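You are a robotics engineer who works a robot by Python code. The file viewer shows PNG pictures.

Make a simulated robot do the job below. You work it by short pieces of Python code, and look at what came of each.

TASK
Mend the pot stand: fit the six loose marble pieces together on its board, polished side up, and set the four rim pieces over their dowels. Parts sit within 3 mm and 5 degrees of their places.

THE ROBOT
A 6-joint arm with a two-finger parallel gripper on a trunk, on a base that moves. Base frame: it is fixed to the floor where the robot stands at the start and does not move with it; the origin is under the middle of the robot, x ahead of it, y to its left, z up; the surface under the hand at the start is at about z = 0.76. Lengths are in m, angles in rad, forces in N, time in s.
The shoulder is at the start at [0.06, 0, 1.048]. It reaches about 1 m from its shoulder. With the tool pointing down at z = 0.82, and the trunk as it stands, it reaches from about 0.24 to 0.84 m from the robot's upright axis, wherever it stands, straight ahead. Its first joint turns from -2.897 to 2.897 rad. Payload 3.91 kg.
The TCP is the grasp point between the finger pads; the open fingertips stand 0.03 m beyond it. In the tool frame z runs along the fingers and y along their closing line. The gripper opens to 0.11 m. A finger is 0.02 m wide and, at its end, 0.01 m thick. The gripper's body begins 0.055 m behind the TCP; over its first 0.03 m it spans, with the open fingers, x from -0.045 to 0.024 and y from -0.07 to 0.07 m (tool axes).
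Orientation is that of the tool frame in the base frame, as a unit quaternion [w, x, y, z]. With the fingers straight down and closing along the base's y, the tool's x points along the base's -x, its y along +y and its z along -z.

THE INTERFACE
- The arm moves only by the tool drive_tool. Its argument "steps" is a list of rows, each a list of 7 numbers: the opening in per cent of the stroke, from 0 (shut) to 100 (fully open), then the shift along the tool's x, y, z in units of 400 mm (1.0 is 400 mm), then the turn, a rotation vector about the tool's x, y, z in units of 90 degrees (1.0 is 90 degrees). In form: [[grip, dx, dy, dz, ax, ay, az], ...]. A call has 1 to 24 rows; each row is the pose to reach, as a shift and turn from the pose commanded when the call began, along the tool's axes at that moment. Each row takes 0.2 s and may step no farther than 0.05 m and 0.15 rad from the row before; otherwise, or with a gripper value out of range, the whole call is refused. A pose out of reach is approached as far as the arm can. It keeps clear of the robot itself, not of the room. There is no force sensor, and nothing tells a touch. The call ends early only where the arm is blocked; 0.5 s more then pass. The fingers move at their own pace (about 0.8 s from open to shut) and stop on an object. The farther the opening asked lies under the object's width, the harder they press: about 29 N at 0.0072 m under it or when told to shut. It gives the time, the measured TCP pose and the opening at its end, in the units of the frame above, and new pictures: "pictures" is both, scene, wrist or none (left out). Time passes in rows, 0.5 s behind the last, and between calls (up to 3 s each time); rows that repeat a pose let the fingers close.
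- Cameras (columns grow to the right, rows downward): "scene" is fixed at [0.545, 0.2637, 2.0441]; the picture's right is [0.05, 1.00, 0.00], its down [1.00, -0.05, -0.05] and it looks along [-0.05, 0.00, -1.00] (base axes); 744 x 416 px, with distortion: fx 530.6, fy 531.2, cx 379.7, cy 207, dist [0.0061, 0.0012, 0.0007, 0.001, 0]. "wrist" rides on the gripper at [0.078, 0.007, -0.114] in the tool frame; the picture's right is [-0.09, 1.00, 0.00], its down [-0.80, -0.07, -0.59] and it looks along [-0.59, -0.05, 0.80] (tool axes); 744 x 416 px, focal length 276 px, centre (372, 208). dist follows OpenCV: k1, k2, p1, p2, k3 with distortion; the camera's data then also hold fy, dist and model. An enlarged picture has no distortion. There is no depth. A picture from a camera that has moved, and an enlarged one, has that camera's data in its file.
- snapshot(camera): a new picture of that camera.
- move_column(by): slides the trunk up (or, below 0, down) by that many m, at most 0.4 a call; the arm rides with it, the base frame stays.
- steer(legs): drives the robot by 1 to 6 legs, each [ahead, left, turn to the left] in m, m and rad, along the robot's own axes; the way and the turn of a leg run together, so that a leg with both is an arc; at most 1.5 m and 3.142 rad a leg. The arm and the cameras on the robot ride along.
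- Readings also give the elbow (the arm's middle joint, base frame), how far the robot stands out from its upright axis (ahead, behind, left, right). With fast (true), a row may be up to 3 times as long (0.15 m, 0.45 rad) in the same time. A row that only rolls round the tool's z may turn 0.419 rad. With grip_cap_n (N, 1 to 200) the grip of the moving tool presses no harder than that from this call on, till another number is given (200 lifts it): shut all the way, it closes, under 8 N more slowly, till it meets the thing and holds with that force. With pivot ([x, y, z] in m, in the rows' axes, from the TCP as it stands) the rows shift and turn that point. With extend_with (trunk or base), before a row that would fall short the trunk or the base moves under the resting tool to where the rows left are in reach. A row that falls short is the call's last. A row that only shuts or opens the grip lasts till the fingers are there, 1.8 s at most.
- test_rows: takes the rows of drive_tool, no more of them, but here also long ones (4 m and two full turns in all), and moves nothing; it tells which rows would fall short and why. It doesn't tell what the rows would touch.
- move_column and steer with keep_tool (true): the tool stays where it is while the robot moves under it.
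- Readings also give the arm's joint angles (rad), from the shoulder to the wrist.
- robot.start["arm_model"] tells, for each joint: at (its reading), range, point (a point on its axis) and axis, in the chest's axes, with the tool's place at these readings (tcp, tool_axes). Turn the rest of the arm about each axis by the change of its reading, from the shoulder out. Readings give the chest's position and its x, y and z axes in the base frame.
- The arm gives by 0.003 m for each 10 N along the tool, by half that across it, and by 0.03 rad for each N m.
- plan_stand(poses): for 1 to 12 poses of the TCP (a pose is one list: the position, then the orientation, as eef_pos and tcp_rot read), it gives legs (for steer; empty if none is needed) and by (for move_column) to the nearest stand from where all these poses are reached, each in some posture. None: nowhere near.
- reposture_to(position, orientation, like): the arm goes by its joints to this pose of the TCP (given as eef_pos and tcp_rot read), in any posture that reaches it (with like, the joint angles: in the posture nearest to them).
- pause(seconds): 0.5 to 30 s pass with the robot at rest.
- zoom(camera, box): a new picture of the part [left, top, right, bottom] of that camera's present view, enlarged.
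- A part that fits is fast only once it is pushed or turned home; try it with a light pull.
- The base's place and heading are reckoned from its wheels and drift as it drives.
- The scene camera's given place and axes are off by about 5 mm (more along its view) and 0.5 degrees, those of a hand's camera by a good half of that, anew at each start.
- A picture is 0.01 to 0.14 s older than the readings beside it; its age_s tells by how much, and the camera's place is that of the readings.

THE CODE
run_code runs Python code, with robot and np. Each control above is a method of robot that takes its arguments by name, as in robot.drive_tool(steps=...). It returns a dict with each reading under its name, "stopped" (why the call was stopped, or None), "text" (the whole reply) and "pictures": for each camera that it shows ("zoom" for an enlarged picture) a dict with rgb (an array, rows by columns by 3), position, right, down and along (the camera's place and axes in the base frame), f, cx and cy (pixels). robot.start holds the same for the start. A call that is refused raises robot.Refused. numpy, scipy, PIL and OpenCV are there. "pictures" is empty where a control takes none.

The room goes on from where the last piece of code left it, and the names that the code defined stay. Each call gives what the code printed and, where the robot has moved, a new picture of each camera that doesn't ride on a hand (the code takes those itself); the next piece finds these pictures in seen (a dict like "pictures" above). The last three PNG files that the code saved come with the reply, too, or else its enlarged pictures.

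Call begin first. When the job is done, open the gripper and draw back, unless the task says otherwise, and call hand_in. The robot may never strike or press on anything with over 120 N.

Request:
begin()

```text
The code runs in /workdir/runs/start0.
clock: 0.0
eef_pos: [0.3067, -0.3746, 1.094]
tcp_rot: [-0.001, 0.0, 1.0, 0.001]
gripper_width: 0.1099
joint angles: [0.841, 0.394, 0.0, 1.508, 0.0, 1.241, -0.841]
elbow: [0.1393, -0.09, 1.4627]
trunk travel left (down, up): [-0.463, 0.077]
robot x, y, heading: [0.0002, -0.0009, 0.002]
stands out: [0.41, 0.28, 0.28, 0.445]
chest position: [0.0002, -0.0019, 1.0474]
chest axes: [[1.0, 0.0, -0.0003], [0.0, 1.0, 0.001], [0.0003, -0.001, 1.0]]
at 0 s; pictures: scene
```

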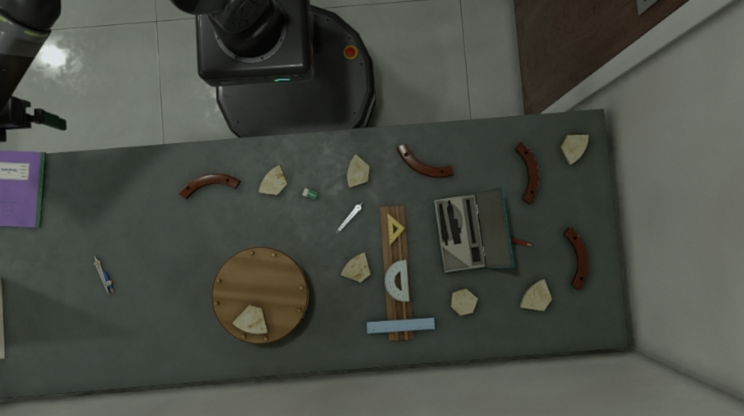

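```python
import json
print({k:v for k,v in robot.start.items() if k not in('pictures',)})
p=robot.start['pictures']['scene']; print({k:v for k,v in p.items() if k!='rgb'})
from PIL import Image
def z(cam,box,name):
    r=robot.zoom(camera=cam,box=box)
    p=r['pictures']['zoom']; Image.fromarray(p['rgb']).save(name); print(p['rgb'].shape,{k:v for k,v in p.items() if k!='rgb'}); return p
z1=z('scene',[170,220,394,360],'z1.png')
z2=z('scene',[170,130,394,260],'z2.png')
z3=z('scene',[390,110,630,340],'z3.png')
```

```text
{'stopped': None, 'text': 'clock: 0.0\neef_pos: [0.3067, -0.3746, 1.094]\ntcp_rot: [-0.001, 0.0, 1.0, 0.001]\ngripper_width: 0.1099\njoint angles: [0.841, 0.394, 0.0, 1.508, 0.0, 1.241, -0.841]\nelbow: [0.1393, -0.09, 1.4627]\ntrunk travel left (down, up): [-0.463, 0.077]\nrobot x, y, heading: [0.0002, -0.0009, 0.002]\nstands out: [0.41, 0.28, 0.28, 0.445]\nchest position: [0.0002, -0.0019, 1.0474]\nchest axes: [[1.0, 0.0, -0.0003], [0.0, 1.0, 0.001], [0.0003, -0.001, 1.0]]', 'clock': 0.0, 'eef_pos': [0.3067, -0.3746, 1.094], 'tcp_rot': [-0.001, 0.0, 1.0, 0.001], 'gripper_width': 0.1099, 'joint angles': [0.841, 0.394, 0.0, 1.508, 0.0, 1.241, -0.841], 'elbow': [0.1393, -0.09, 1.4627], 'trunk travel left (down, up)': [-0.463, 0.077], 'robot x, y, heading': [0.0002, -0.0009, 0.002], 'stands out': [0.41, 0.28, 0.28, 0.445], 'chest position': [0.0002, -0.0019, 1.0474], 'chest axes': [[1.0, 0.0, -0.0003], [0.0, 1.0, 0.001], [0.0003, -0.001, 1.0]], 'arm_model': {'at': [0.84177, 0.39427, 0.0, 1.50727, 0.0, 1.24006, -0.8416], 'range': [[-2.86234, 2.86234], [-1.46608, 2.05949], [0.0, 0.0], [0.03491, 2.6529], [-2.86234, 2.86234], [-2.00713, 2.00713], [-3.00197, 3.00197]], 'point': [[0.0597, 0.0009, -0.1799], [0.0597, 0.0011, 0.0001], [0.0926, -0.0357, 0.1193], [0.1388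, -0.0872, 0.4165], [0.2006, -0.1565, 0.3319], [0.3063, -0.3726, 0.2527], [0.3063, -0.3727, 0.1827]], 'axis': [[0.0003, -0.001, -1.0], [0.7458, 0.6662, -0.0005], [0.0, 0.0, 0.0], [0.7458, 0.6662, -0.0005], [0.6302, -0.7057, -0.3237], [0.7458, 0.6662, -0.0005], [0.0003, -0.0011, -1.0]], 'slides': [False, False, False, False, False, False, False], 'tcp': [0.3064, -0.3728, 0.0477], 'tool_axes': [[-1.0, 0.0001, -0.0003], [0.0001, 1.0, -0.0011], [0.0003, -0.0011, -1.0]]}}
{'position': array([0.545 , 0.2637, 2.0441]), 'right': array([0.0505, 0.9987, 0.    ]), 'down': array([ 0.9973, -0.0504, -0.0536]), 'along': array([-0.0535,  0.0027, -0.9986]), 'f': 530.6, 'cx': 379.7, 'cy': 207.0, 'fy': 531.2, 'dist': array([0.0061, 0.0012, 0.0007, 0.001 , 0.    ]), 'model': 'radial', 'age_s': 0.025}
(417, 744, 3) {'position': array([0.545 , 0.2637, 2.0441]), 'right': array([0.0505, 0.9987, 0.    ]), 'down': array([ 0.9973, -0.0504, -0.0536]), 'along': array([-0.0535,  0.0027, -0.9986]), 'f': 1582.9, 'cx': 663.4, 'cy': -38.7, 'age_s': 0.025}
(417, 744, 3) {'position': array([0.545 , 0.2637, 2.0441]), 'right': array([0.0505, 0.9987, 0.    ]), 'down': array([ 0.9973, -0.0504, -0.0536]), 'along': array([-0.0535,  0.0027, -0.9986]), 'f': 1702.7, 'cx': 685.5, 'cy': 247.0, 'age_s': 0.025}
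(417, 744, 3) {'position': array([0.545 , 0.2637, 2.0441]), 'right': array([0.0505, 0.9987, 0.    ]), 'down': array([ 0.9973, -0.0504, -0.0536]), 'along': array([-0.0535,  0.0027, -0.9986]), 'f': 963.4, 'cx': 136.0, 'cy': 175.9, 'age_s': 0.025}
at 0 s; pictures: z1.png, z2.png, z3.png
```

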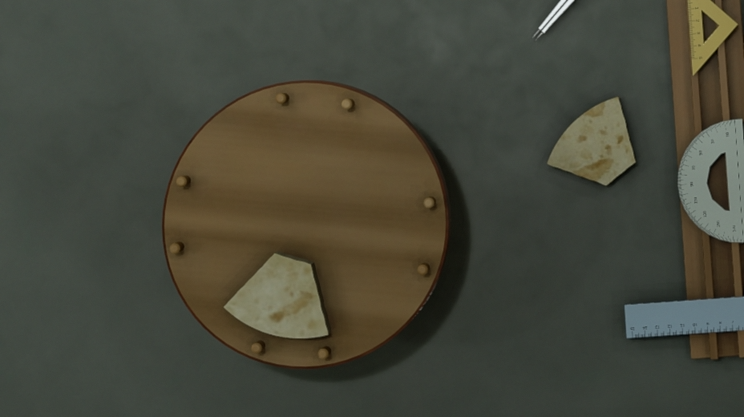

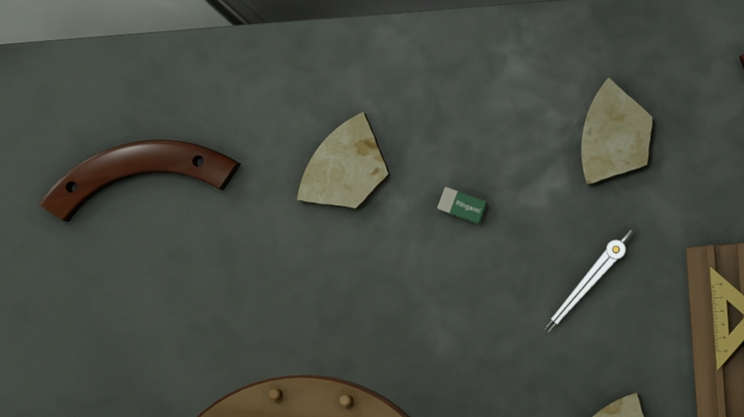

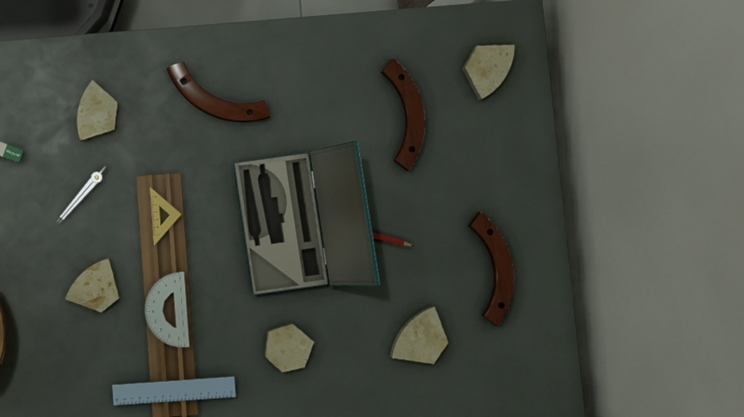

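```python
import cv2
cent={'F':(251,320),'A':(273,181),'B':(358,171),'C':(356,267),'H':(464,302),'D':(537,296),'E':(574,148)}
Z={}
for k,(u,v) in cent.items():
    r=robot.zoom(camera='scene',box=[u-62,v-35,u+62,v+35]); Z[k]=r['pictures']['zoom']
    print(k,Z[k]['f'],Z[k]['rgb'].shape)
tiles=[Z[k]['rgb'][58:358,222:522] for k in cent]
tiles.append(np.zeros_like(tiles[0]))
m=np.vstack([np.hstack(tiles[:4]),np.hstack(tiles[4:])])
m=np.clip(m.astype(float)*1.5,0,255).astype(np.uint8)
Image.fromarray(m).save('m.png')
```

```text
F 3165.8 (417, 744, 3)
A 3162.2 (417, 744, 3)
B 3162.2 (417, 744, 3)
C 3165.8 (417, 744, 3)
H 3162.2 (417, 744, 3)
D 3162.2 (417, 744, 3)
E 3165.8 (417, 744, 3)
at 0 s; pictures: m.png
```

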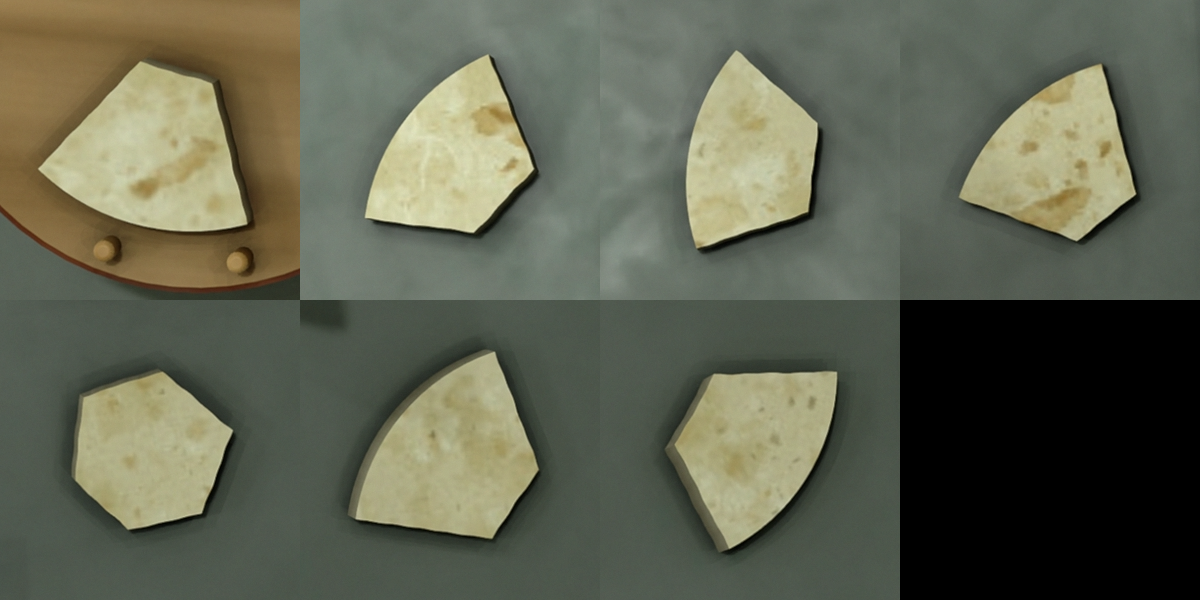

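```python
from scipy.spatial.transform import Rotation as Rot
import pickle,time
def q2R(q): return Rot.from_quat([q[1],q[2],q[3],q[0]]).as_matrix()
def R2q(R):
    q=Rot.from_matrix(R).as_quat(); return [float(q[3]),float(q[0]),float(q[1]),float(q[2])]
R0=np.array([[-1,0,0],[0,1,0],[0,0,-1.]])
def Rz(a): return Rot.from_euler('z',a).as_matrix()
def down(yaw_deg,tilt_deg=0):
    # yaw about base z; tilt about the tool's y
    return Rz(np.radians(yaw_deg))@R0@Rot.from_euler('y',np.radians(tilt_deg)).as_matrix()
def ray(p,uv):
    uv=np.atleast_2d(np.array(uv,float))
    x=(uv[:,0]-p['cx'])/p['f']; y=(uv[:,1]-p['cy'])/p.get('fy',p['f'])
    return x[:,None]*p['right']+y[:,None]*p['down']+p['along']
def onz(p,uv,z):
    d=ray(p,uv); t=(z-p['position'][2])/d[:,2]; return p['position']+t[:,None]*d
def proj(p,X):
    X=np.atleast_2d(X)-p['position']
    w=X@p['along']; return np.c_[X@p['right']/w*p['f']+p['cx'],X@p['down']/w*p.get('fy',p['f'])+p['cy']]
S0=robot.start['pictures']['scene']
pts=dict(cent); pts.update({'board':(261,296),'R1':(209,179),'R2':(422,168),'R3':(533,173),'R4':(583,258),'e1':(45,152),'e2':(603,110),'e3':(632,348),'e4':(0,397),'wall':(632,348)})
for k,v in pts.items(): 
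    X=onz(S0,v,0.77)[0]; print(k,X.round(3),np.hypot(X[0],X[1]).round(3), np.hypot(X[0],X[1]-0.22).round(3))
r=robot.snapshot(camera='wrist'); print(r['text']); p=r['pictures']['wrist']; print({k:v for k,v in p.items() if k!='rgb'})
Image.fromarray(p['rgb']).save('w.png')
```

```text
F [ 0.73  -0.052  0.77 ] 0.732 0.779
A [0.401 0.013 0.77 ] 0.401 0.451
B [0.387 0.219 0.77 ] 0.445 0.387
C [0.617 0.203 0.77 ] 0.65 0.617
H [0.713 0.456 0.77 ] 0.846 0.751
D [0.708 0.631 0.77 ] 0.948 0.818
E [0.358 0.744 0.77 ] 0.825 0.634
board [ 0.674 -0.026  0.77 ] 0.675 0.718
R1 [ 0.388 -0.141  0.77 ] 0.413 0.53
R2 [0.388 0.374 0.77 ] 0.539 0.417
R3 [0.413 0.641 0.77 ] 0.763 0.59
R4 [0.623 0.747 0.77 ] 0.973 0.816
e1 [ 0.303 -0.534  0.77 ] 0.614 0.813
e2 [0.269 0.821 0.77 ] 0.863 0.658
e3 [0.841 0.848 0.77 ] 1.194 1.049
e4 [ 0.879 -0.65   0.77 ] 1.094 1.237
wall [0.841 0.848 0.77 ] 1.194 1.049
taken
{'position': array([ 0.23  , -0.3678,  1.2073]), 'right': array([8.90e-02, 9.96e-01, 8.00e-04]), 'down': array([ 0.8012, -0.072 ,  0.5941]), 'along': array([ 0.5918, -0.0522, -0.8044]), 'f': 276.1, 'cx': 372.0, 'cy': 208.0, 'age_s': 0.03}
at 0 s; pictures: w.png
```

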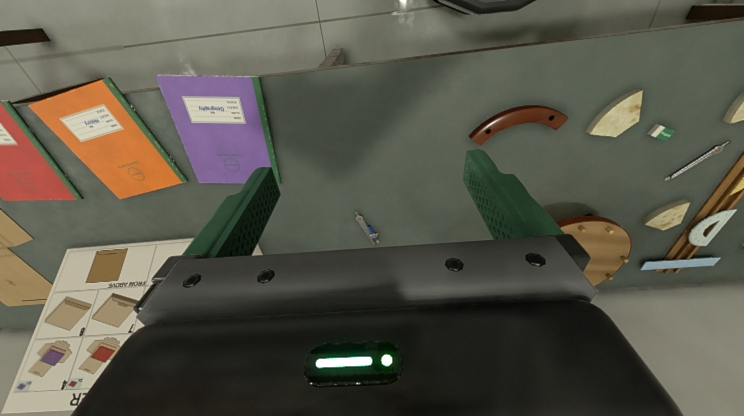

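```python
ST={'pos':np.array(robot.start['eef_pos']),'R':q2R(robot.start['tcp_rot']),'grip':100.0,'last':robot.start}
def upd(r):
    ST['last']=r; ST['mpos']=np.array(r['eef_pos']); ST['mR']=q2R(r['tcp_rot']); ST['w']=r['gripper_width']
upd(robot.start)
def resync():
    ST['pos']=ST['mpos'].copy(); ST['R']=ST['mR'].copy()
def mkrows(p0,R0_,wps):
    rows=[]
    for (p,R,g) in wps:
        d=R0_.T@(p-p0); rv=Rot.from_matrix(R0_.T@R).as_rotvec()
        rows.append([float(g),*(d/0.4).tolist(),*(rv/(np.pi/2)).tolist()])
    return rows
def run_wps(wps,**kw):
    r=None
    for i in range(0,len(wps),24):
        ch=wps[i:i+24]
        r=robot.drive_tool(steps=mkrows(ST['pos'],ST['R'],ch),**kw); upd(r)
        ST['pos']=ch[-1][0].copy(); ST['R']=ch[-1][1].copy(); ST['grip']=ch[-1][2]
        if r['stopped']:
            print('STOPPED',r['stopped'],r['text']); resync(); raise RuntimeError('stopped')
    return r
def seg(p0,Ra,p1,Rb,g,step=0.04,astep=0.12,rv=None):
    if rv is None: rv=Rot.from_matrix(Rb@Ra.T).as_rotvec()
    n=int(max(1,np.ceil(np.linalg.norm(p1-p0)/step),np.ceil(np.linalg.norm(rv)/astep)))
    return [(p0+(p1-p0)*k/n,Rot.from_rotvec(rv*k/n).as_matrix()@Ra,g) for k in range(1,n+1)]
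def goto(p=None,R=None,g=None,step=0.04,astep=0.12,hold=1,rv=None,verbose=True,**kw):
    p=ST['pos'] if p is None else np.array(p,float); R=ST['R'] if R is None else R; g=ST['grip'] if g is None else g
    w=seg(ST['pos'],ST['R'],p,R,g,step,astep,rv); w+= [w[-1]]*hold
    r=run_wps(w,**kw)
    if verbose: stat()
    return r
def stat():
    e=(ST['mpos']-ST['pos'])*1000; a=np.degrees(Rot.from_matrix(ST['mR']@ST['R'].T).as_rotvec())
    print('at',ST['mpos'].round(4),'err mm',e.round(1),'deg',a.round(2),'w',ST['w'],'q',np.round(ST['last']['joint angles'],2),'t',ST['last']['clock'])
def snap(name=None,cam='wrist'):
    r=robot.snapshot(camera=cam); p=r['pictures'][cam]
    if name: Image.fromarray(p['rgb']).save(name)
    return p
def test(p,R):
    r=robot.test_rows(steps=mkrows(ST['pos'],ST['R'],[(np.array(p,float),R,ST['grip'])])); print(r['text'])
test([0.17,-0.36,1.094],down(0))
goto([0.17,-0.36,1.094],down(0))
p=snap('w.png')
```

```text
every row is in reach
at [ 0.1679 -0.3579  1.0958] err mm [-2.1  2.1  1.8] deg [0.11 0.11 0.  ] w 0.1099 q [ 1.1   0.24  0.    1.7   0.    1.2  -1.1 ] t 1.9
at 2 s; pictures: scene, w.png
```

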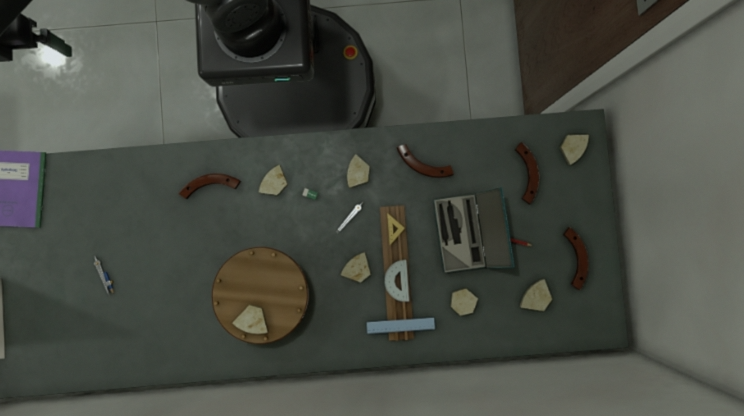

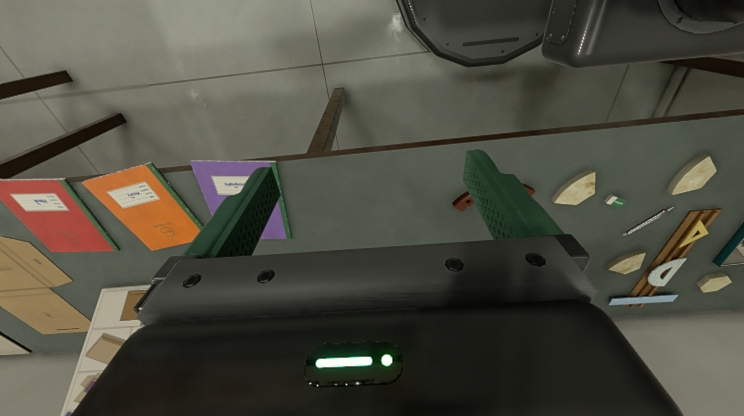

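```python
r=robot.steer(legs=[[0.0,0.19,0.0],[0.07,0.0,0.0]]); print(r['text']); upd(r); resync()
```

```text
clock: 4.4
eef_pos: [0.2411, -0.1681, 1.0955]
tcp_rot: [0.0, -0.003, 1.0, -0.002]
gripper_width: 0.1099
joint angles: [1.1, 0.234, 0.0, 1.705, 0.0, 1.199, -1.098]
elbow: [0.1531, 0.1437, 1.4768]
trunk travel left (down, up): [-0.463, 0.077]
robot x, y, heading: [0.0683, 0.1878, 0.011]
stands out: [0.28, 0.28, 0.28, 0.43]
chest position: [0.0686, 0.1875, 1.048]
chest axes: [[1.0, 0.0056, 0.0], [-0.0056, 1.0, 0.0009], [0.0, -0.0009, 1.0]]
at 4 s; pictures: scene
```

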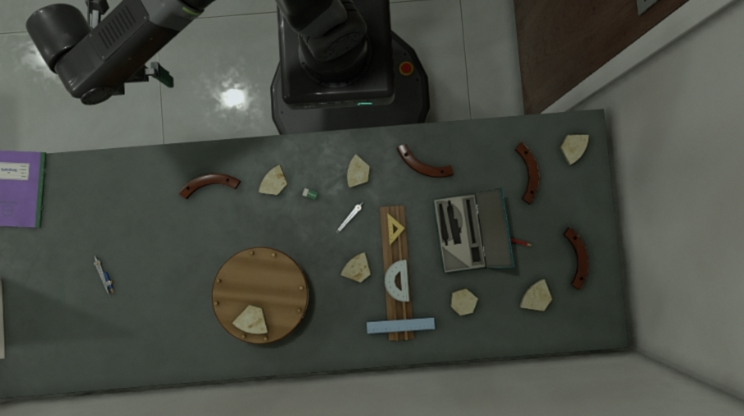

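```python
goto([0.42,-0.10,1.05],down(0))
goto([0.62,-0.03,0.96],down(0),hold=3)
p=snap('w.png'); print({k:v for k,v in p.items() if k!='rgb'})
print(ST['last']['text'])
```

```text
at [ 0.4173 -0.1029  1.0487] err mm [-2.7 -2.9 -1.3] deg [ 0.34 -0.23 -0.23] w 0.1099 q [ 0.64  0.37  0.    1.69  0.01  1.08 -0.63] t 6.8
at [ 0.6169 -0.0326  0.9597] err mm [-3.1 -2.6 -0.3] deg [ 0.34 -0.11 -0.23] w 0.1099 q [ 0.31  0.74  0.    1.4   0.01  1.01 -0.3 ] t 8.7
{'position': array([ 0.5387, -0.0237,  1.0726]), 'right': array([0.0924, 0.9957, 0.0044]), 'down': array([ 0.7999, -0.0768,  0.5952]), 'along': array([ 0.593 , -0.0514, -0.8036]), 'f': 276.1, 'cx': 372.0, 'cy': 208.0, 'age_s': 0.033}
clock: 8.7
eef_pos: [0.6169, -0.0326, 0.9597]
tcp_rot: [0.001, 0.002, 1.0, 0.003]
gripper_width: 0.1099
joint angles: [0.311, 0.735, 0.0, 1.398, 0.007, 1.007, -0.305]
elbow: [0.3662, 0.1102, 1.3998]
joints allow a turn about the tool's z of: [3.316, -2.618]
trunk travel left (down, up): [-0.463, 0.077]
robot x, y, heading: [0.0684, 0.1878, 0.011]
stands out: [0.619, 0.28, 0.28, 0.294]
chest position: [0.0711, 0.1886, 1.0473]
chest axes: [[1.0, 0.0056, -0.0013], [-0.0056, 1.0, 0.0007], [0.0013, -0.0006, 1.0]]
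at 9 s; pictures: scene, w.png
```

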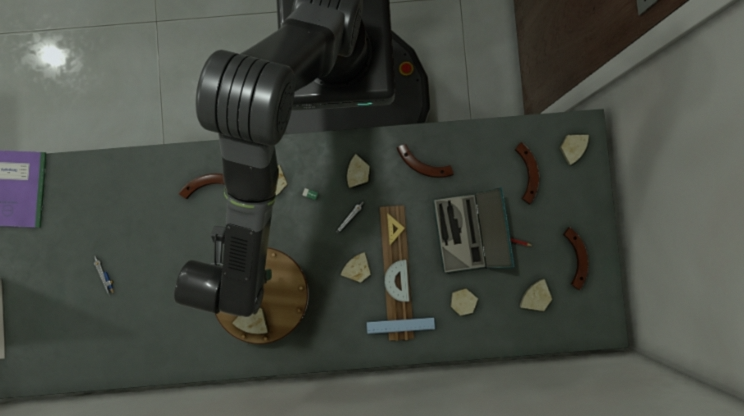

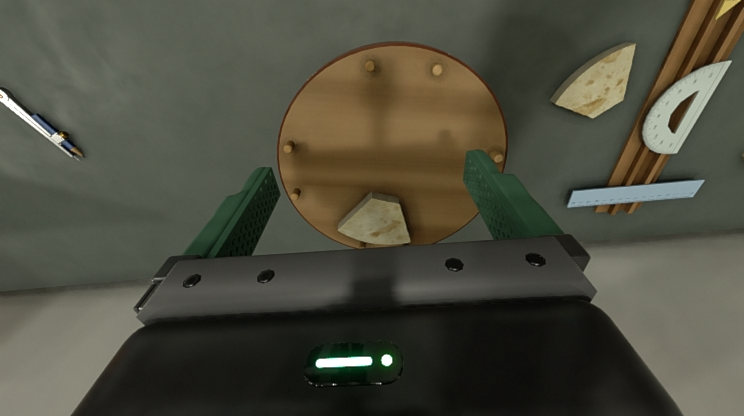

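```python
t=time.time()
a=z('wrist',[270,30,518,169],'z1.png'); print(time.time()-t)
b=z('wrist',[312,180,436,250],'z2.png')
c=z('wrist',[535,40,659,120],'z3.png')
```

```text
(416, 744, 3) {'position': array([ 0.5387, -0.0237,  1.0726]), 'right': array([0.0924, 0.9957, 0.0044]), 'down': array([ 0.7999, -0.0768,  0.5952]), 'along': array([ 0.593 , -0.0514, -0.8036]), 'f': 826.4, 'cx': 306.2, 'cy': 532.7, 'age_s': 0.033}
0.7251315116882324
(416, 744, 3) {'position': array([ 0.5387, -0.0237,  1.0726]), 'right': array([0.0924, 0.9957, 0.0044]), 'down': array([ 0.7999, -0.0768,  0.5952]), 'along': array([ 0.593 , -0.0514, -0.8036]), 'f': 1641.1, 'cx': 360.1, 'cy': 166.4, 'age_s': 0.033}
(416, 744, 3) {'position': array([ 0.5387, -0.0237,  1.0726]), 'right': array([0.0924, 0.9957, 0.0044]), 'down': array([ 0.7999, -0.0768,  0.5952]), 'along': array([ 0.593 , -0.0514, -0.8036]), 'f': 1435.9, 'cx': -798.0, 'cy': 873.6, 'age_s': 0.033}
at 9 s; pictures: z1.png, z2.png, z3.png
```

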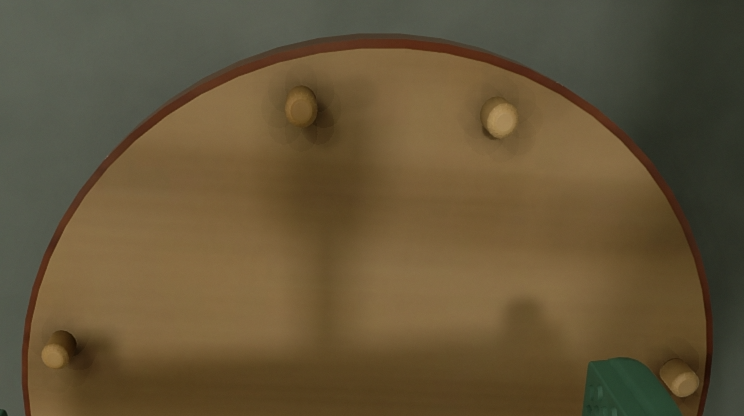

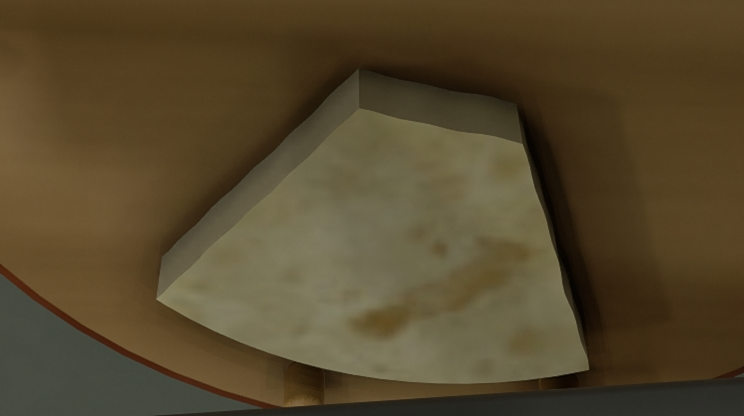

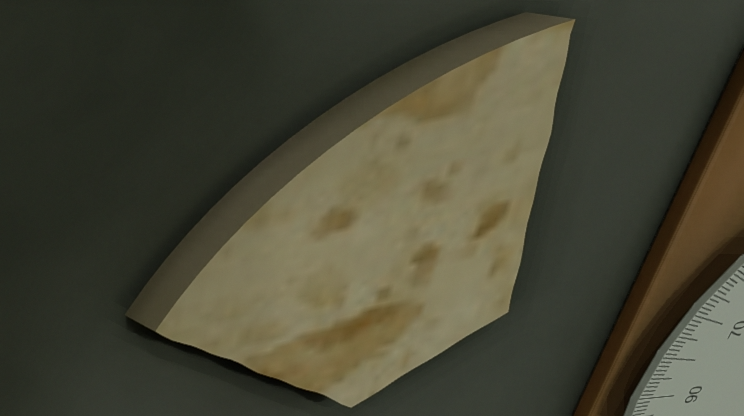

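```python
CAMP=np.array([0.078,0.007,-0.114])
p=snap()
Rc_nom=ST['mR'].T@np.c_[p['right'],p['down'],p['along']]
U,_,Vt=np.linalg.svd(Rc_nom); Rc_nom=U@Vt
print(Rc_nom.round(4), (ST['mR'].T@(p['position']-ST['mpos'])).round(4))
F0=276.1
def mosaic(box=(0,0,744,278),s=3):
    # returns image with f=F0*s covering box
    l,t,r_,b=box; W=int((r_-l)*s); H=int((b-t)*s)
    out=np.zeros((H,W,3),np.float32); wt=np.zeros((H,W),np.float32)
    tw,th=744/s,416/s
    nx=int(np.ceil((r_-l)/(tw-2))); ny=int(np.ceil((b-t)/(th-2)))
    f=F0*s; cx=(372-l)*s; cy=(208-t)*s
    xs=np.linspace(l,r_-tw,nx) if nx>1 else [(l+r_-tw)/2]; ys=np.linspace(t,b-th,ny) if ny>1 else [(t+b-th)/2]
    for y in ys:
        for x in xs:
            x=min(max(x,0),744-tw); y=min(max(y,0),416-th)
            q=robot.zoom(camera='wrist',box=[int(round(x)),int(round(y)),int(round(x+tw)),int(round(y+th))])['pictures']['zoom']
            k=f/q['f']; M=np.array([[k,0,cx-k*q['cx']+(k-1)*0.5],[0,k,cy-k*q['cy']+(k-1)*0.5]])
            im=q['rgb'].astype(np.float32); h,w=im.shape[:2]
            wx=np.minimum(np.arange(w)+.5,w-.5-np.arange(w)); wy=np.minimum(np.arange(h)+.5,h-.5-np.arange(h))
            m=np.minimum(np.minimum.outer(wy,wx),20).astype(np.float32)
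            mm=cv2.warpAffine(m,M,(W,H)); out+=cv2.warpAffine(im,M,(W,H),flags=cv2.INTER_CUBIC,borderMode=cv2.BORDER_REPLICATE)*mm[...,None]; wt+=mm
    out=np.clip(out/np.maximum(wt,1e-6)[...,None],0,255).astype(np.uint8)
    return dict(rgb=out,f=f,cx=cx,cy=cy,cpos=ST['pos'].copy(),cR=ST['R'].copy(),mpos=ST['mpos'].copy(),mR=ST['mR'].copy(),q=np.array(ST['last']['joint angles']),chest=np.array(ST['last']['chest position']),w=ST['w'])
def look_pose(T,yaw,tilt,d,row=110,roll=0):
    R=down(yaw,tilt)@Rot.from_euler('x',np.radians(roll)).as_matrix()
    v=Rc_nom@np.array([0,(row-208)/F0,1]); v/=np.linalg.norm(v)
    cam=np.array(T)-d*(R@v)
    return cam-R@CAMP,R
V=[]
V.append(mosaic((0,0,744,270),3)); Image.fromarray(V[-1]['rgb']).save('w.png')
plan=[((0.66,0.12,0.77),0,0,0.30),((0.66,0.22,0.77),0,15,0.28),((0.66,0.15,0.77),45,0,0.32),((0.66,0.15,0.77),90,10,0.30),((0.64,0.2,0.77),135,15,0.32),((0.66,0.2,0.77),70,-10,0.34),
((0.66,0.2,0.77),0,-12,0.36),((0.66,0.15,0.77),-45,0,0.32),((0.66,0.15,0.77),-90,10,0.30),((0.64,0.2,0.77),-135,15,0.32),((0.66,0.25,0.77),-70,-10,0.34),((0.66,0.15,0.77),0,10,0.42)]
for T,yw,tl,d in plan:
    P,R=look_pose(T,yw,tl,d); print(P.round(3),(P+R@CAMP).round(3),R[:,2].round(2))
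```

```text
[[-0.0884 -0.8014 -0.5916]
 [ 0.9961 -0.0701 -0.0539]
 [ 0.0017 -0.594   0.8044]] [ 0.078   0.0093 -0.113 ]
[0.651 0.121 0.943] [0.573 0.128 1.057] [ 0.  0. -1.]
[0.697 0.221 0.919] [0.651 0.228 1.05 ] [-0.26  0.   -0.97]
[0.648 0.141 0.962] [0.588 0.091 1.076] [ 0.  0. -1.]
[0.659 0.171 0.942] [0.652 0.114 1.068] [-0.   -0.17 -0.98]
[0.614 0.224 0.959] [0.641 0.187 1.09 ] [ 0.18 -0.18 -0.97]
[0.638 0.147 0.975] [0.599 0.059 1.073] [ 0.06  0.16 -0.98]
[0.586 0.203 0.99 ] [0.486 0.21  1.085] [ 0.21  0.   -0.98]
[0.651 0.162 0.962] [0.601 0.222 1.076] [ 0.  0. -1.]
[0.661 0.129 0.942] [0.668 0.186 1.068] [-0.    0.17 -0.98]
[0.616 0.174 0.959] [0.653 0.201 1.09 ] [ 0.18  0.18 -0.97]
[0.643 0.304 0.975] [0.616 0.397 1.073] [ 0.06 -0.16 -0.98]
[0.667 0.154 1.061] [0.61  0.161 1.187] [-0.17  0.   -0.98]
at 9 s; pictures: none, as the robot has not moved
```

```python
_mos=mosaic
def mosaic2(box=(0,0,744,270),s=3):
    v=_mos(box,s); r=robot.snapshot(camera='wrist'); p=r['pictures']['wrist']
    v['pcam']=(p['position'].copy(),np.c_[p['right'],p['down'],p['along']]); return v
V[0]['pcam']=(p['position'].copy(),np.c_[p['right'],p['down'],p['along']])
for T,yw,tl,d in plan[:6]:
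    P,R=look_pose(T,yw,tl,d); goto(P,R,hold=4); V.append(mosaic2())
Image.fromarray(V[4]['rgb']).save('w.png')
```

```text
at [0.6506 0.1212 0.9451] err mm [-0.6 -0.   2.1] deg [ 0.34 -0.11 -0.23] w 0.1099 q [ 0.02  0.74  0.    1.44  0.    0.96 -0.01] t 10.4
at [0.6968 0.2214 0.9211] err mm [-0.1  0.7  1.7] deg [ 0.1   0.06 -0.13] w 0.1099 q [-0.15  0.96  0.    1.1   0.04  1.34  0.14] t 12.5
at [0.6491 0.141  0.9635] err mm [0.7 0.1 1.3] deg [ 0.04 -0.11  0.03] w 0.1099 q [-0.03  0.71  0.    1.44  0.    0.99 -0.75] t 14.8
at [0.6584 0.1704 0.9432] err mm [-0.4 -0.9  1.3] deg [ 0.01  0.08 -0.01] w 0.1099 q [-0.15  0.76  0.    1.46 -0.21  0.95 -1.29] t 17.1
at [0.6119 0.2227 0.9611] err mm [-1.7 -1.2  1.7] deg [-0.01 -0.04 -0.06] w 0.1099 q [-0.29  0.61  0.    1.73 -0.36  0.71 -1.8 ] t 19.4
at [0.6367 0.1459 0.9762] err mm [-1.7 -1.5  1.6] deg [0.06 0.09 0.23] w 0.1099 q [ 0.03  0.65  0.    1.47  0.2   0.98 -1.36] t 22.5
at 23 s; pictures: scene
```

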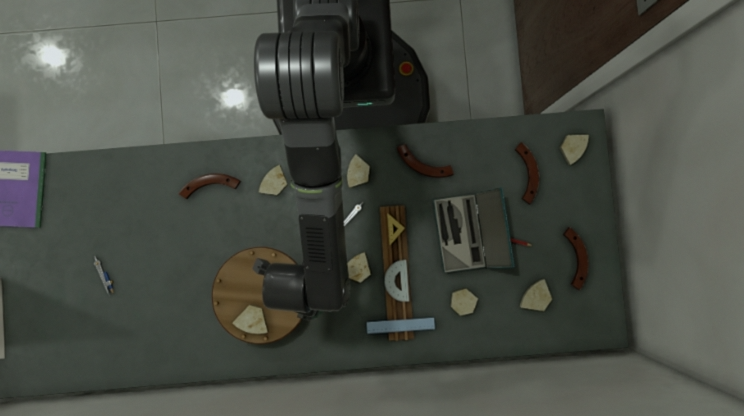

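```python
for T,yw,tl,d in plan[6:]:
    P,R=look_pose(T,yw,tl,d); goto(P,R,hold=4); V.append(mosaic2())
Image.fromarray(V[9]['rgb']).save('w.png')
pickle.dump(V,open('V.pkl','wb'))
```

```text
at [0.5858 0.2014 0.992 ] err mm [-0.7 -1.4  2. ] deg [ 0.01  0.07 -0.11] w 0.1099 q [-0.18  0.48  0.    1.76 -0.06  0.7   0.23] t 25.6
at [0.6534 0.16   0.9626] err mm [ 2.5 -1.6  0.4] deg [ 0.09  0.21 -0.03] w 0.1099 q [-0.06  0.71  0.    1.43  0.    1.    0.86] t 27.9
at [0.6615 0.1265 0.9434] err mm [ 0.3 -2.2  1.5] deg [ 0.22 -0.15 -0.09] w 0.1099 q [0.07 0.77 0.   1.36 0.21 1.03 1.4 ] t 30.2
at [0.6173 0.1719 0.9598] err mm [ 1.2 -1.7  0.4] deg [ 0.16 -0.12  0.22] w 0.1099 q [-0.01  0.6   0.    1.62  0.27  0.75  2.19] t 32.5
at [0.6446 0.3018 0.9745] err mm [ 1.9 -2.4 -0.1] deg [ 0.12 -0.03 -0.05] w 0.1099 q [-0.4   0.7   0.    1.46 -0.21  1.    1.74] t 35.6
at [0.6654 0.1523 1.0623] err mm [-1.7 -2.2  1.3] deg [ 0.13 -0.13  0.22] w 0.1099 q [-0.04  0.69  0.    1.16  0.01  1.47  0.04] t 38.7
at 39 s; pictures: scene
```

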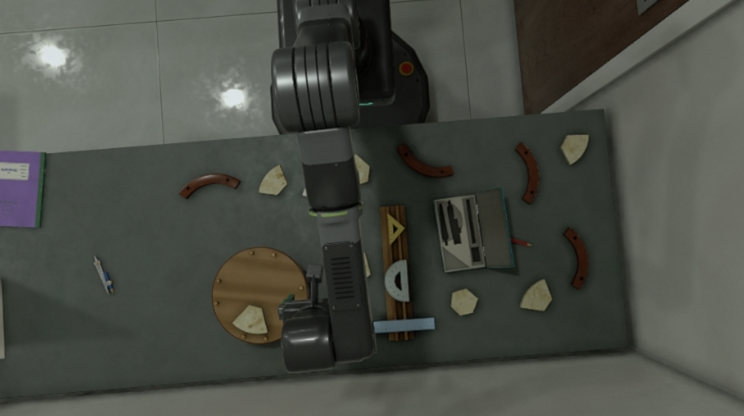

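```python
HE={'t':CAMP.copy(),'R':Rc_nom.copy(),'k':1.0}
def camof(v,src='c'):
    P,R=(v['cpos'],v['cR']) if src=='c' else (v['mpos'],v['mR'])
    if src=='a' and 'apos' in v: P,R=v['apos'],v['aR']
    Rc=R@HE['R']; return dict(position=P+R@HE['t'],right=Rc[:,0],down=Rc[:,1],along=Rc[:,2],f=v['f']*HE['k'],cx=v['cx'],cy=v['cy'],rgb=v['rgb'])
def topview(c,x0,y0,hx,hy,z,res):
    # rows along +x, columns along +y, centre (x0,y0)
    H=int(round(2*hx/res)); W=int(round(2*hy/res))
    X=x0-hx+(np.arange(H)+.5)*res; Y=y0-hy+(np.arange(W)+.5)*res
    XX,YY=np.meshgrid(X,Y,indexing='ij'); P=np.c_[XX.ravel(),YY.ravel(),np.full(XX.size,z)]
    uv=(proj(c,P)-0.5).astype(np.float32); uv[((P-c['position'])@c['along'])<0.01]=-10
    return cv2.remap(c['rgb'],uv[:,0].reshape(H,W),uv[:,1].reshape(H,W),cv2.INTER_CUBIC)
# gripper mask (open) in 1x pixel coordinates
gm=np.full((416,744),255,np.uint8)
cv2.fillPoly(gm,[np.array([[0,416],[120,330],[130,290],[165,252],[180,250],[225,194],[240,186],[252,163],[276,163],[284,195],[258,248],[490,236],[461,190],[463,148],[484,146],[500,168],[522,175],[564,230],[585,233],[600,300],[744,416]])],0)
sift=cv2.SIFT_create(contrastThreshold=0.015)
FE=[]
for v in V:
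    c=camof(v); res=0.0004; x0,y0,hx,hy=0.58,0.15,0.28,0.42
    tv=topview(c,x0,y0,hx,hy,0.775,res)
    mk=cv2.resize(gm[:270],(v['rgb'].shape[1],v['rgb'].shape[0]),interpolation=cv2.INTER_NEAREST)
    c2=dict(c); c2['rgb']=mk; m=(topview(c2,x0,y0,hx,hy,0.775,res)>250).astype(np.uint8); m=cv2.erode(m,np.ones((15,15),np.uint8))
    g=cv2.cvtColor(tv,cv2.COLOR_RGB2GRAY)
    kp,de=sift.detectAndCompute(g,m)
    pt=np.array([k.pt for k in kp]); sz=np.array([k.size for k in kp]); ok=sz<16
    P=np.c_[x0-hx+(pt[:,1]+.5)*res,y0-hy+(pt[:,0]+.5)*res,np.full(len(pt),0.775)]
    uv=proj(c,P); n=np.c_[(uv[:,0]-v['cx'])/v['f'],(uv[:,1]-v['cy'])/v['f']]
    FE.append(dict(P=P[ok],n=n[ok],de=de[ok],tv=tv)); print(ok.sum(),end=' ')
Image.fromarray(np.vstack([np.hstack([FE[i]['tv'][::3,::3] for i in r]) for r in ([1,3],[5,9])])).save('w.png')
```

```text
815 636 601 1379 615 957 1369 984 660 471 768 1015 1067
at 39 s; pictures: w.png
```

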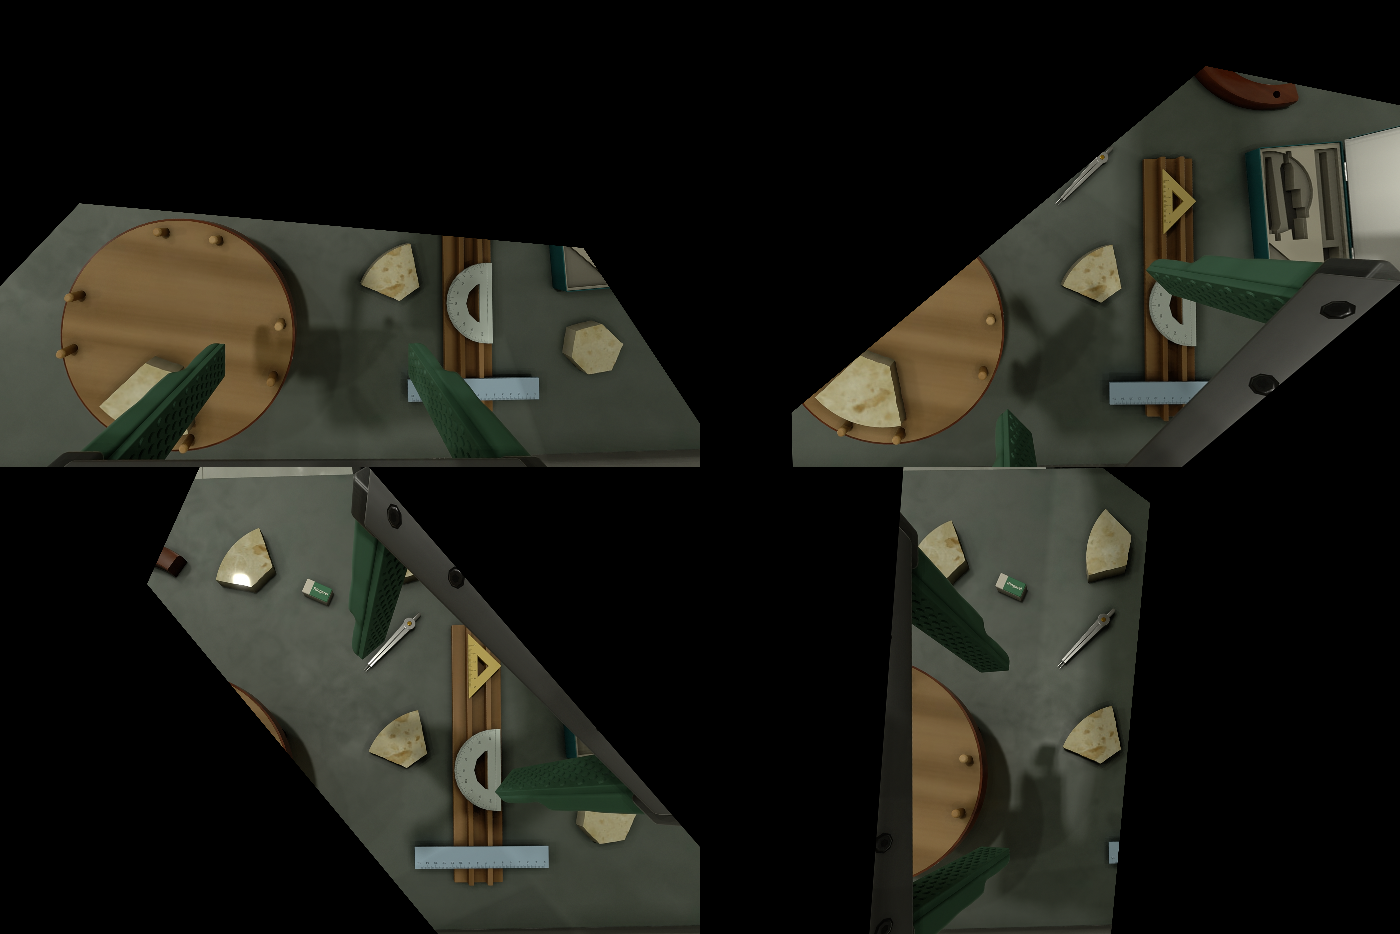

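```python
from scipy.optimize import least_squares
from scipy.sparse import lil_matrix
import itertools
def build_tracks(FE,maxd=0.03):
    par={}
    def find(a):
        while par.setdefault(a,a)!=a: par[a]=par[par[a]]; a=par[a]
        return a
    for i,j in itertools.combinations(range(len(FE)),2):
        A,B=FE[i],FE[j]
        D=np.sqrt(np.maximum((A['de']**2).sum(1)[:,None]+(B['de']**2).sum(1)[None]-2*A['de']@B['de'].T,0))
        G=np.linalg.norm(A['P'][:,None,:2]-B['P'][None,:,:2],axis=2); D[G>maxd]=1e4
        o=np.argsort(D,1)[:,:2]; ia=np.arange(len(o)); d1=D[ia,o[:,0]]; d2=D[ia,o[:,1]]
        ok=(d1<220)&(d1<0.7*d2)&(np.argmin(D,0)[o[:,0]]==ia)
        a,b=ia[ok],o[ok,0]
        if len(a)<12: continue
        E,m=cv2.findEssentialMat(A['n'][a],B['n'][b],np.eye(3),cv2.RANSAC,0.999,0.0012)
        if m is None: continue
        for x,y in zip(a[m[:,0]>0],b[m[:,0]>0]): par[find((i,x))]=find((j,y))
    tr={}
    for k in list(par): tr.setdefault(find(k),[]).append(k)
    out=[]
    for t in tr.values():
        vs=[a for a,b in t]
        if len(set(vs))==len(vs) and len(vs)>=3: out.append(t)
    return out
TR=build_tracks(FE); print(len(TR),np.bincount([a for t in TR for a,b in t]))
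def tri(cs,ds):
    A=np.zeros((3,3)); b=np.zeros(3)
    for c,d in zip(cs,ds):
        d=d/np.linalg.norm(d); M=np.eye(3)-np.outer(d,d); A+=M; b+=M@c
    return np.linalg.solve(A,b)
oi=np.array([a for t in TR for a,b in t]); op=np.array([k for k,t in enumerate(TR) for _ in t]); on=np.array([FE[a]['n'][b] for t in TR for a,b in t])
def BA(src,sp=0.001,sr=0.002,fitk=True):
    n=len(V); Ps=np.array([v[src+'pos'] for v in V]); Rs=np.array([v[src+'R'] for v in V])
    X=np.array([tri([Ps[a]+Rs[a]@CAMP for a,b in t],[Rs[a]@Rc_nom@np.r_[FE[a]['n'][b],1] for a,b in t]) for t in TR])
    def unpack(x): return x[:3],Rot.from_rotvec(x[3:6]).as_matrix()@Rc_nom,1+x[6],x[7:7+6*n].reshape(n,6),x[7+6*n:].reshape(-1,3)
    def res(x):
        dt,Rc,k,dp,X=unpack(x)
        R=Rot.from_rotvec(dp[:,3:]).as_matrix()@Rs; C=Ps+dp[:,:3]+R@(CAMP+dt); RC=R@Rc
        Y=np.einsum('nji,nj->ni',RC[oi],X[op]-C[oi]); e=(k*Y[:,:2]/Y[:,2:]-on)/0.0006
        r2=(e**2).sum(1,keepdims=True); e=e*np.sqrt(np.log1p(r2)/np.maximum(r2,1e-12))
        return np.r_[e.ravel(),(dp[:,:3]/sp).ravel(),(dp[:,3:]/sr).ravel(),dt/0.004,x[3:6]/0.008,x[6]/(0.01 if fitk else 1e-6)]
    x=np.r_[np.zeros(7+6*n),X.ravel()]
    # Gauss-Newton with sparse numeric jacobian
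    S=lil_matrix((2*len(oi)+6*n+7,len(x)),dtype=int)
    for r_,(a,b) in enumerate(zip(oi,op)):
        for c_ in (0,1): S[2*r_+c_,:7]=1; S[2*r_+c_,7+6*a:13+6*a]=1; S[2*r_+c_,7+6*n+3*b:10+6*n+3*b]=1
    S[2*len(oi):,:7+6*n]=1
    from scipy.optimize._numdiff import approx_derivative,group_columns
    from scipy.sparse.linalg import spsolve
    from scipy.sparse import diags
    g=group_columns(S); lam=1e-3; r=res(x)
    for it in range(80):
        J=approx_derivative(res,x,sparsity=(S,g),method='2-point',abs_step=1e-7).tocsc(); H=(J.T@J).tocsc()
        for _ in range(8):
            dx=-spsolve(H+lam*diags(H.diagonal()),J.T@r); r2=res(x+dx)
            if r2@r2<r@r: break
            lam*=10
        imp=r@r-r2@r2
        if imp<=0: break
        x=x+dx; r=r2; lam=max(lam/10,1e-12)
        if imp<1e-3: break
    dt,Rc,k,dp,X=unpack(x)
    e=np.linalg.norm(r[:2*len(oi)].reshape(-1,2),axis=1)
    print(src,'it',it,'med',np.median(e).round(2),'dt mm',(dt*1e3).round(2),'drot',np.degrees(x[3:6]).round(3),'k',round(k,5),'prior cost',(r[2*len(oi):]**2).sum().round(1))
    print(np.c_[dp[:,:3]*1e3,np.degrees(dp[:,3:])].round(2))
    return dt,Rc,k,dp,X
np.set_printoptions(suppress=True,linewidth=150)
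rc=BA('c'); rm=BA('m')
```

```text
382 [142 133 149 126 129 164 136 150 125  98  90 160 182]
code12:58: MatrixRankWarning: Matrix is exactly singular
  dx=-spsolve(H+lam*diags(H.diagonal()),J.T@r); r2=res(x+dx)
c it 79 med nan dt mm [nan nan nan] drot [nan nan nan] k nan prior cost nan
[[nan nan nan nan nan nan]
 [nan nan nan nan nan nan]
 [nan nan nan nan nan nan]
 [nan nan nan nan nan nan]
 [nan nan nan nan nan nan]
 [nan nan nan nan nan nan]
 [nan nan nan nan nan nan]
 [nan nan nan nan nan nan]
 [nan nan nan nan nan nan]
 [nan nan nan nan nan nan]
 [nan nan nan nan nan nan]
 [nan nan nan nan nan nan]
 [nan nan nan nan nan nan]]
m it 79 med nan dt mm [nan nan nan] drot [nan nan nan] k nan prior cost nan
[[nan nan nan nan nan nan]
 [nan nan nan nan nan nan]
 [nan nan nan nan nan nan]
 [nan nan nan nan nan nan]
 [nan nan nan nan nan nan]
 [nan nan nan nan nan nan]
 [nan nan nan nan nan nan]
 [nan nan nan nan nan nan]
 [nan nan nan nan nan nan]
 [nan nan nan nan nan nan]
 [nan nan nan nan nan nan]
 [nan nan nan nan nan nan]
 [nan nan nan nan nan nan]]
at 39 s; pictures: none, as the robot has not moved
```

```python
from scipy.sparse import coo_matrix,diags,identity
from scipy.sparse.linalg import spsolve
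def BA(src,sp=0.001,sr=0.002,sk=0.01,TR=TR):
    n=len(V); Ps=np.array([v[src+'pos'] for v in V]); Rs=np.array([v[src+'R'] for v in V])
    X=np.array([tri([Ps[a]+Rs[a]@CAMP for a,b in t],[Rs[a]@Rc_nom@np.r_[FE[a]['n'][b],1] for a,b in t]) for t in TR])
    keep=(X[:,2]>0.73)&(X[:,2]<0.83); T=[t for t,k in zip(TR,keep) if k]; X=X[keep]
    oi=np.array([a for t in T for a,b in t]); op=np.array([k for k,t in enumerate(T) for _ in t]); on=np.array([FE[a]['n'][b] for t in T for a,b in t])
    g=np.zeros(7); dp=np.zeros((n,6)); m=len(oi)
    def f(g,dp,X):
        R=Rot.from_rotvec(dp[:,3:]).as_matrix()@Rs; C=Ps+dp[:,:3]+R@(CAMP+g[:3]); RC=R@Rot.from_rotvec(g[3:6]).as_matrix()@Rc_nom
        Y=np.einsum('nji,nj->ni',RC[oi],X[op]-C[oi]); return ((1+g[6])*Y[:,:2]/Y[:,2:]-on).ravel()
    pw=np.r_[[1/0.004]*3,[1/0.008]*3,1/sk,np.tile([1/sp]*3+[1/sr]*3,n),np.full(X.size,1e-2)]
    for it,sg in enumerate([0.01]*3+[0.003]*3+[0.001]*4+[0.0005]*15):
        e=f(g,dp,X); r2=(e.reshape(-1,2)**2).sum(1)/sg**2; w=np.repeat(np.sqrt(1/(1+r2))/sg,2)
        I=[];Jc=[];D=[]; h=1e-7; rows=np.arange(2*m)
        for k in range(7): g2=g.copy(); g2[k]+=h; I.append(rows); Jc.append(np.full(2*m,k)); D.append((f(g2,dp,X)-e)/h*w)
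        for k in range(6): d2=dp.copy(); d2[:,k]+=h; I.append(rows); Jc.append(np.repeat(7+6*oi+k,2)); D.append((f(g,d2,X)-e)/h*w)
        for k in range(3): X2=X.copy(); X2[:,k]+=h; I.append(rows); Jc.append(np.repeat(7+6*n+3*op+k,2)); D.append((f(g,dp,X2)-e)/h*w)
        J=coo_matrix((np.concatenate(D),(np.concatenate(I),np.concatenate(Jc))),shape=(2*m,len(pw))).tocsc()
        x=np.r_[g,dp.ravel(),np.zeros(X.size)]
        dx=-spsolve((J.T@J+diags(pw**2)).tocsc(),J.T@(e*w)+pw**2*x)
        g=g+dx[:7]; dp=dp+dx[7:7+6*n].reshape(n,6); X=X+dx[7+6*n:].reshape(-1,3)
    e=np.linalg.norm(f(g,dp,X).reshape(-1,2),axis=1)
    print(src,len(T),'med err mrad',np.median(e).round(5)*1e3,'dt mm',(g[:3]*1e3).round(2),'drot',np.degrees(g[3:6]).round(3),'k',g[6].round(5),'prior',((pw*np.r_[g,dp.ravel(),np.zeros(X.size)])**2).sum().round(1))
    print(np.c_[dp[:,:3]*1e3,np.degrees(dp[:,3:])].round(2))
    return g,dp,X
rc=BA('c'); rm=BA('m')
```

```text
c 372 med err mrad 0.18000000000000002 dt mm [1.02 1.48 1.61] drot [-0.295  0.311 -0.418] k -0.00022 prior 54.9
[[-1.75 -0.25 -0.42  0.16 -0.13 -0.2 ]
 [-0.43 -0.79  1.56  0.18 -0.07 -0.17]
 [-0.59  0.44 -0.02 -0.14  0.06 -0.06]
 [ 0.77  1.28 -0.61 -0.04 -0.1   0.1 ]
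 [ 0.84  0.81 -0.56 -0.06  0.02 -0.01]
 [-0.91  0.4  -0.28 -0.02  0.04  0.06]
 [-0.58 -0.06  0.4   0.    0.1   0.19]
 [-0.15 -1.51  0.73 -0.11  0.12 -0.05]
 [ 1.02  0.67  0.31 -0.02  0.13 -0.12]
 [ 0.79 -0.14  0.33  0.04 -0.03 -0.01]
 [ 0.65  0.54  0.38  0.04  0.02  0.19]
 [ 0.84 -0.51 -1.29 -0.02 -0.06 -0.02]
 [-0.5  -0.88 -0.52  0.   -0.08  0.16]]
m 373 med err mrad 0.18000000000000002 dt mm [ 1.91  0.98 -0.35] drot [-0.278  0.251 -0.164] k -0.0002 prior 20.7
[[ 0.07  0.55  0.13  0.02 -0.05 -0.  ]
 [-0.23 -1.78  0.4  -0.03 -0.    0.04]
 [-0.31 -0.88 -0.62 -0.05  0.01  0.04]
 [-0.79  0.23 -0.81  0.01  0.01  0.05]
 [ 0.06  0.26 -0.74 -0.04 -0.05 -0.02]
 [-0.16 -0.21 -0.73  0.01  0.05  0.09]
 [-0.03  0.49  0.04  0.01 -0.04 -0.04]
 [ 0.51 -0.39  0.09 -0.04  0.05  0.03]
 [-0.81  0.78  1.04  0.1  -0.06 -0.11]
 [ 0.94 -0.02 -0.09 -0.01  0.    0.06]
 [-0.29  0.09  1.04 -0.02  0.03 -0.04]
 [ 0.37  0.64  0.36  0.03 -0.02 -0.  ]
 [ 0.66  0.23 -0.1   0.04  0.02 -0.08]]
at 39 s; pictures: none, as the robot has not moved
```

```python
for v in V:
    C,Rc=v['pcam']; U,_,Vt=np.linalg.svd(Rc); Rc=U@Vt
    v['pR']=Rc@Rc_nom.T; v['ppos']=C-v['pR']@CAMP
    print((v['mR'].T@(C-v['mpos'])*1e3).round(1),np.degrees(Rot.from_matrix(v['mR'].T@v['pR']).as_rotvec()).round(2))
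    v['apos']=(v['ppos']+v['mpos'])/2; v['aR']=Rot.from_matrix([v['pR'],v['mR']]).mean().as_matrix()
rp=BA('p'); ra=BA('a',sp=0.0005,sr=0.001)
X=ra[2]
import matplotlib; matplotlib.use('Agg'); import matplotlib.pyplot as plt
plt.figure(figsize=(12,7)); plt.scatter(X[:,1],-X[:,0],c=X[:,2],cmap='jet',s=14); plt.colorbar(); plt.axis('equal'); plt.savefig('w.png')
```

```text
[  78.     9.3 -113. ] [ 0.  0. -0.]
[  78.3    5.8 -115.2] [-0.04 -0.05 -0.04]
[  77.6    5.9 -113.2] [ 0.   -0.01 -0.01]
[  78.5    7.8 -113.1] [-0.09  0.16 -0.1 ]
[  77.     6.3 -112.5] [-0.05 -0.   -0.02]
[  79.     6.  -113.7] [-0.25 -0.12 -0.16]
[  78.1    7.8 -113.3] [-0.01 -0.04  0.05]
[  77.1    6.7 -113.8] [ 0.08 -0.   -0.16]
[  78.3    7.  -114.3] [-0.06  0.05  0.17]
[  77.8    6.9 -112.7] [ 0.11 -0.05 -0.08]
[  78.     6.3 -114.7] [-0.04 -0.1   0.05]
[  78.2    7.6 -114.1] [-0.07 -0.    0.01]
[  78.1    6.2 -114. ] [-0.1  -0.    0.07]
p 372 med err mrad 0.18000000000000002 dt mm [1.51 1.4  0.81] drot [-0.237  0.283  0.011] k 0.00012 prior 18.4
[[-0.43 -0.66  0.82  0.04 -0.05  0.01]
 [-0.3  -0.48 -1.01 -0.07  0.04  0.02]
 [-0.51 -0.27  0.02  0.02  0.04  0.03]
 [ 0.54  0.16  0.1   0.08 -0.1  -0.03]
 [-0.5  -0.32  0.65 -0.03  0.03 -0.03]
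 [-0.63  0.23 -1.05  0.08 -0.07 -0.01]
 [ 0.68  0.27  0.34 -0.02  0.01  0.02]
 [-0.17 -0.17 -0.25  0.05  0.08 -0.09]
 [-0.49  0.46  0.49  0.03 -0.03  0.07]
 [ 0.83  0.16  0.83 -0.02 -0.08 -0.03]
 [ 0.3   0.02  0.07 -0.04 -0.01  0.  ]
 [-0.08 -0.26 -0.13 -0.05  0.08  0.  ]
 [ 0.75  0.88 -0.88  0.01  0.04  0.01]]
a 373 med err mrad 0.18000000000000002 dt mm [1.75 1.22 0.25] drot [-0.258  0.264 -0.069] k 9e-05 prior 38.0
[[-0.13 -0.05  0.45  0.03 -0.04  0.01]
 [-0.27 -1.13 -0.32 -0.05  0.01  0.02]
 [-0.4  -0.59 -0.3  -0.01  0.02  0.03]
 [-0.08  0.23 -0.31  0.03 -0.03  0.01]
 [-0.18 -0.05 -0.06 -0.02 -0.   -0.02]
 [-0.39  0.06 -0.88  0.04 -0.01  0.04]
 [ 0.35  0.37  0.19 -0.01 -0.01 -0.01]
 [ 0.13 -0.28 -0.11 -0.    0.04 -0.03]
 [-0.62  0.6   0.76  0.07 -0.04 -0.02]
 [ 0.89  0.04  0.34 -0.01 -0.03  0.01]
 [-0.04  0.03  0.52 -0.02  0.01 -0.01]
 [ 0.15  0.17  0.14 -0.01  0.03  0.  ]
 [ 0.58  0.59 -0.44  0.01  0.   -0.03]]
Traceback (most recent call last):
  File "code14", line 9, in <module>
    import matplotlib; matplotlib.use('Agg'); import matplotlib.pyplot as plt
    ^^^^^^^^^^^^^^^^^
ModuleNotFoundError: No module named 'matplotlib'
at 39 s; pictures: none, as the robot has not moved
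```

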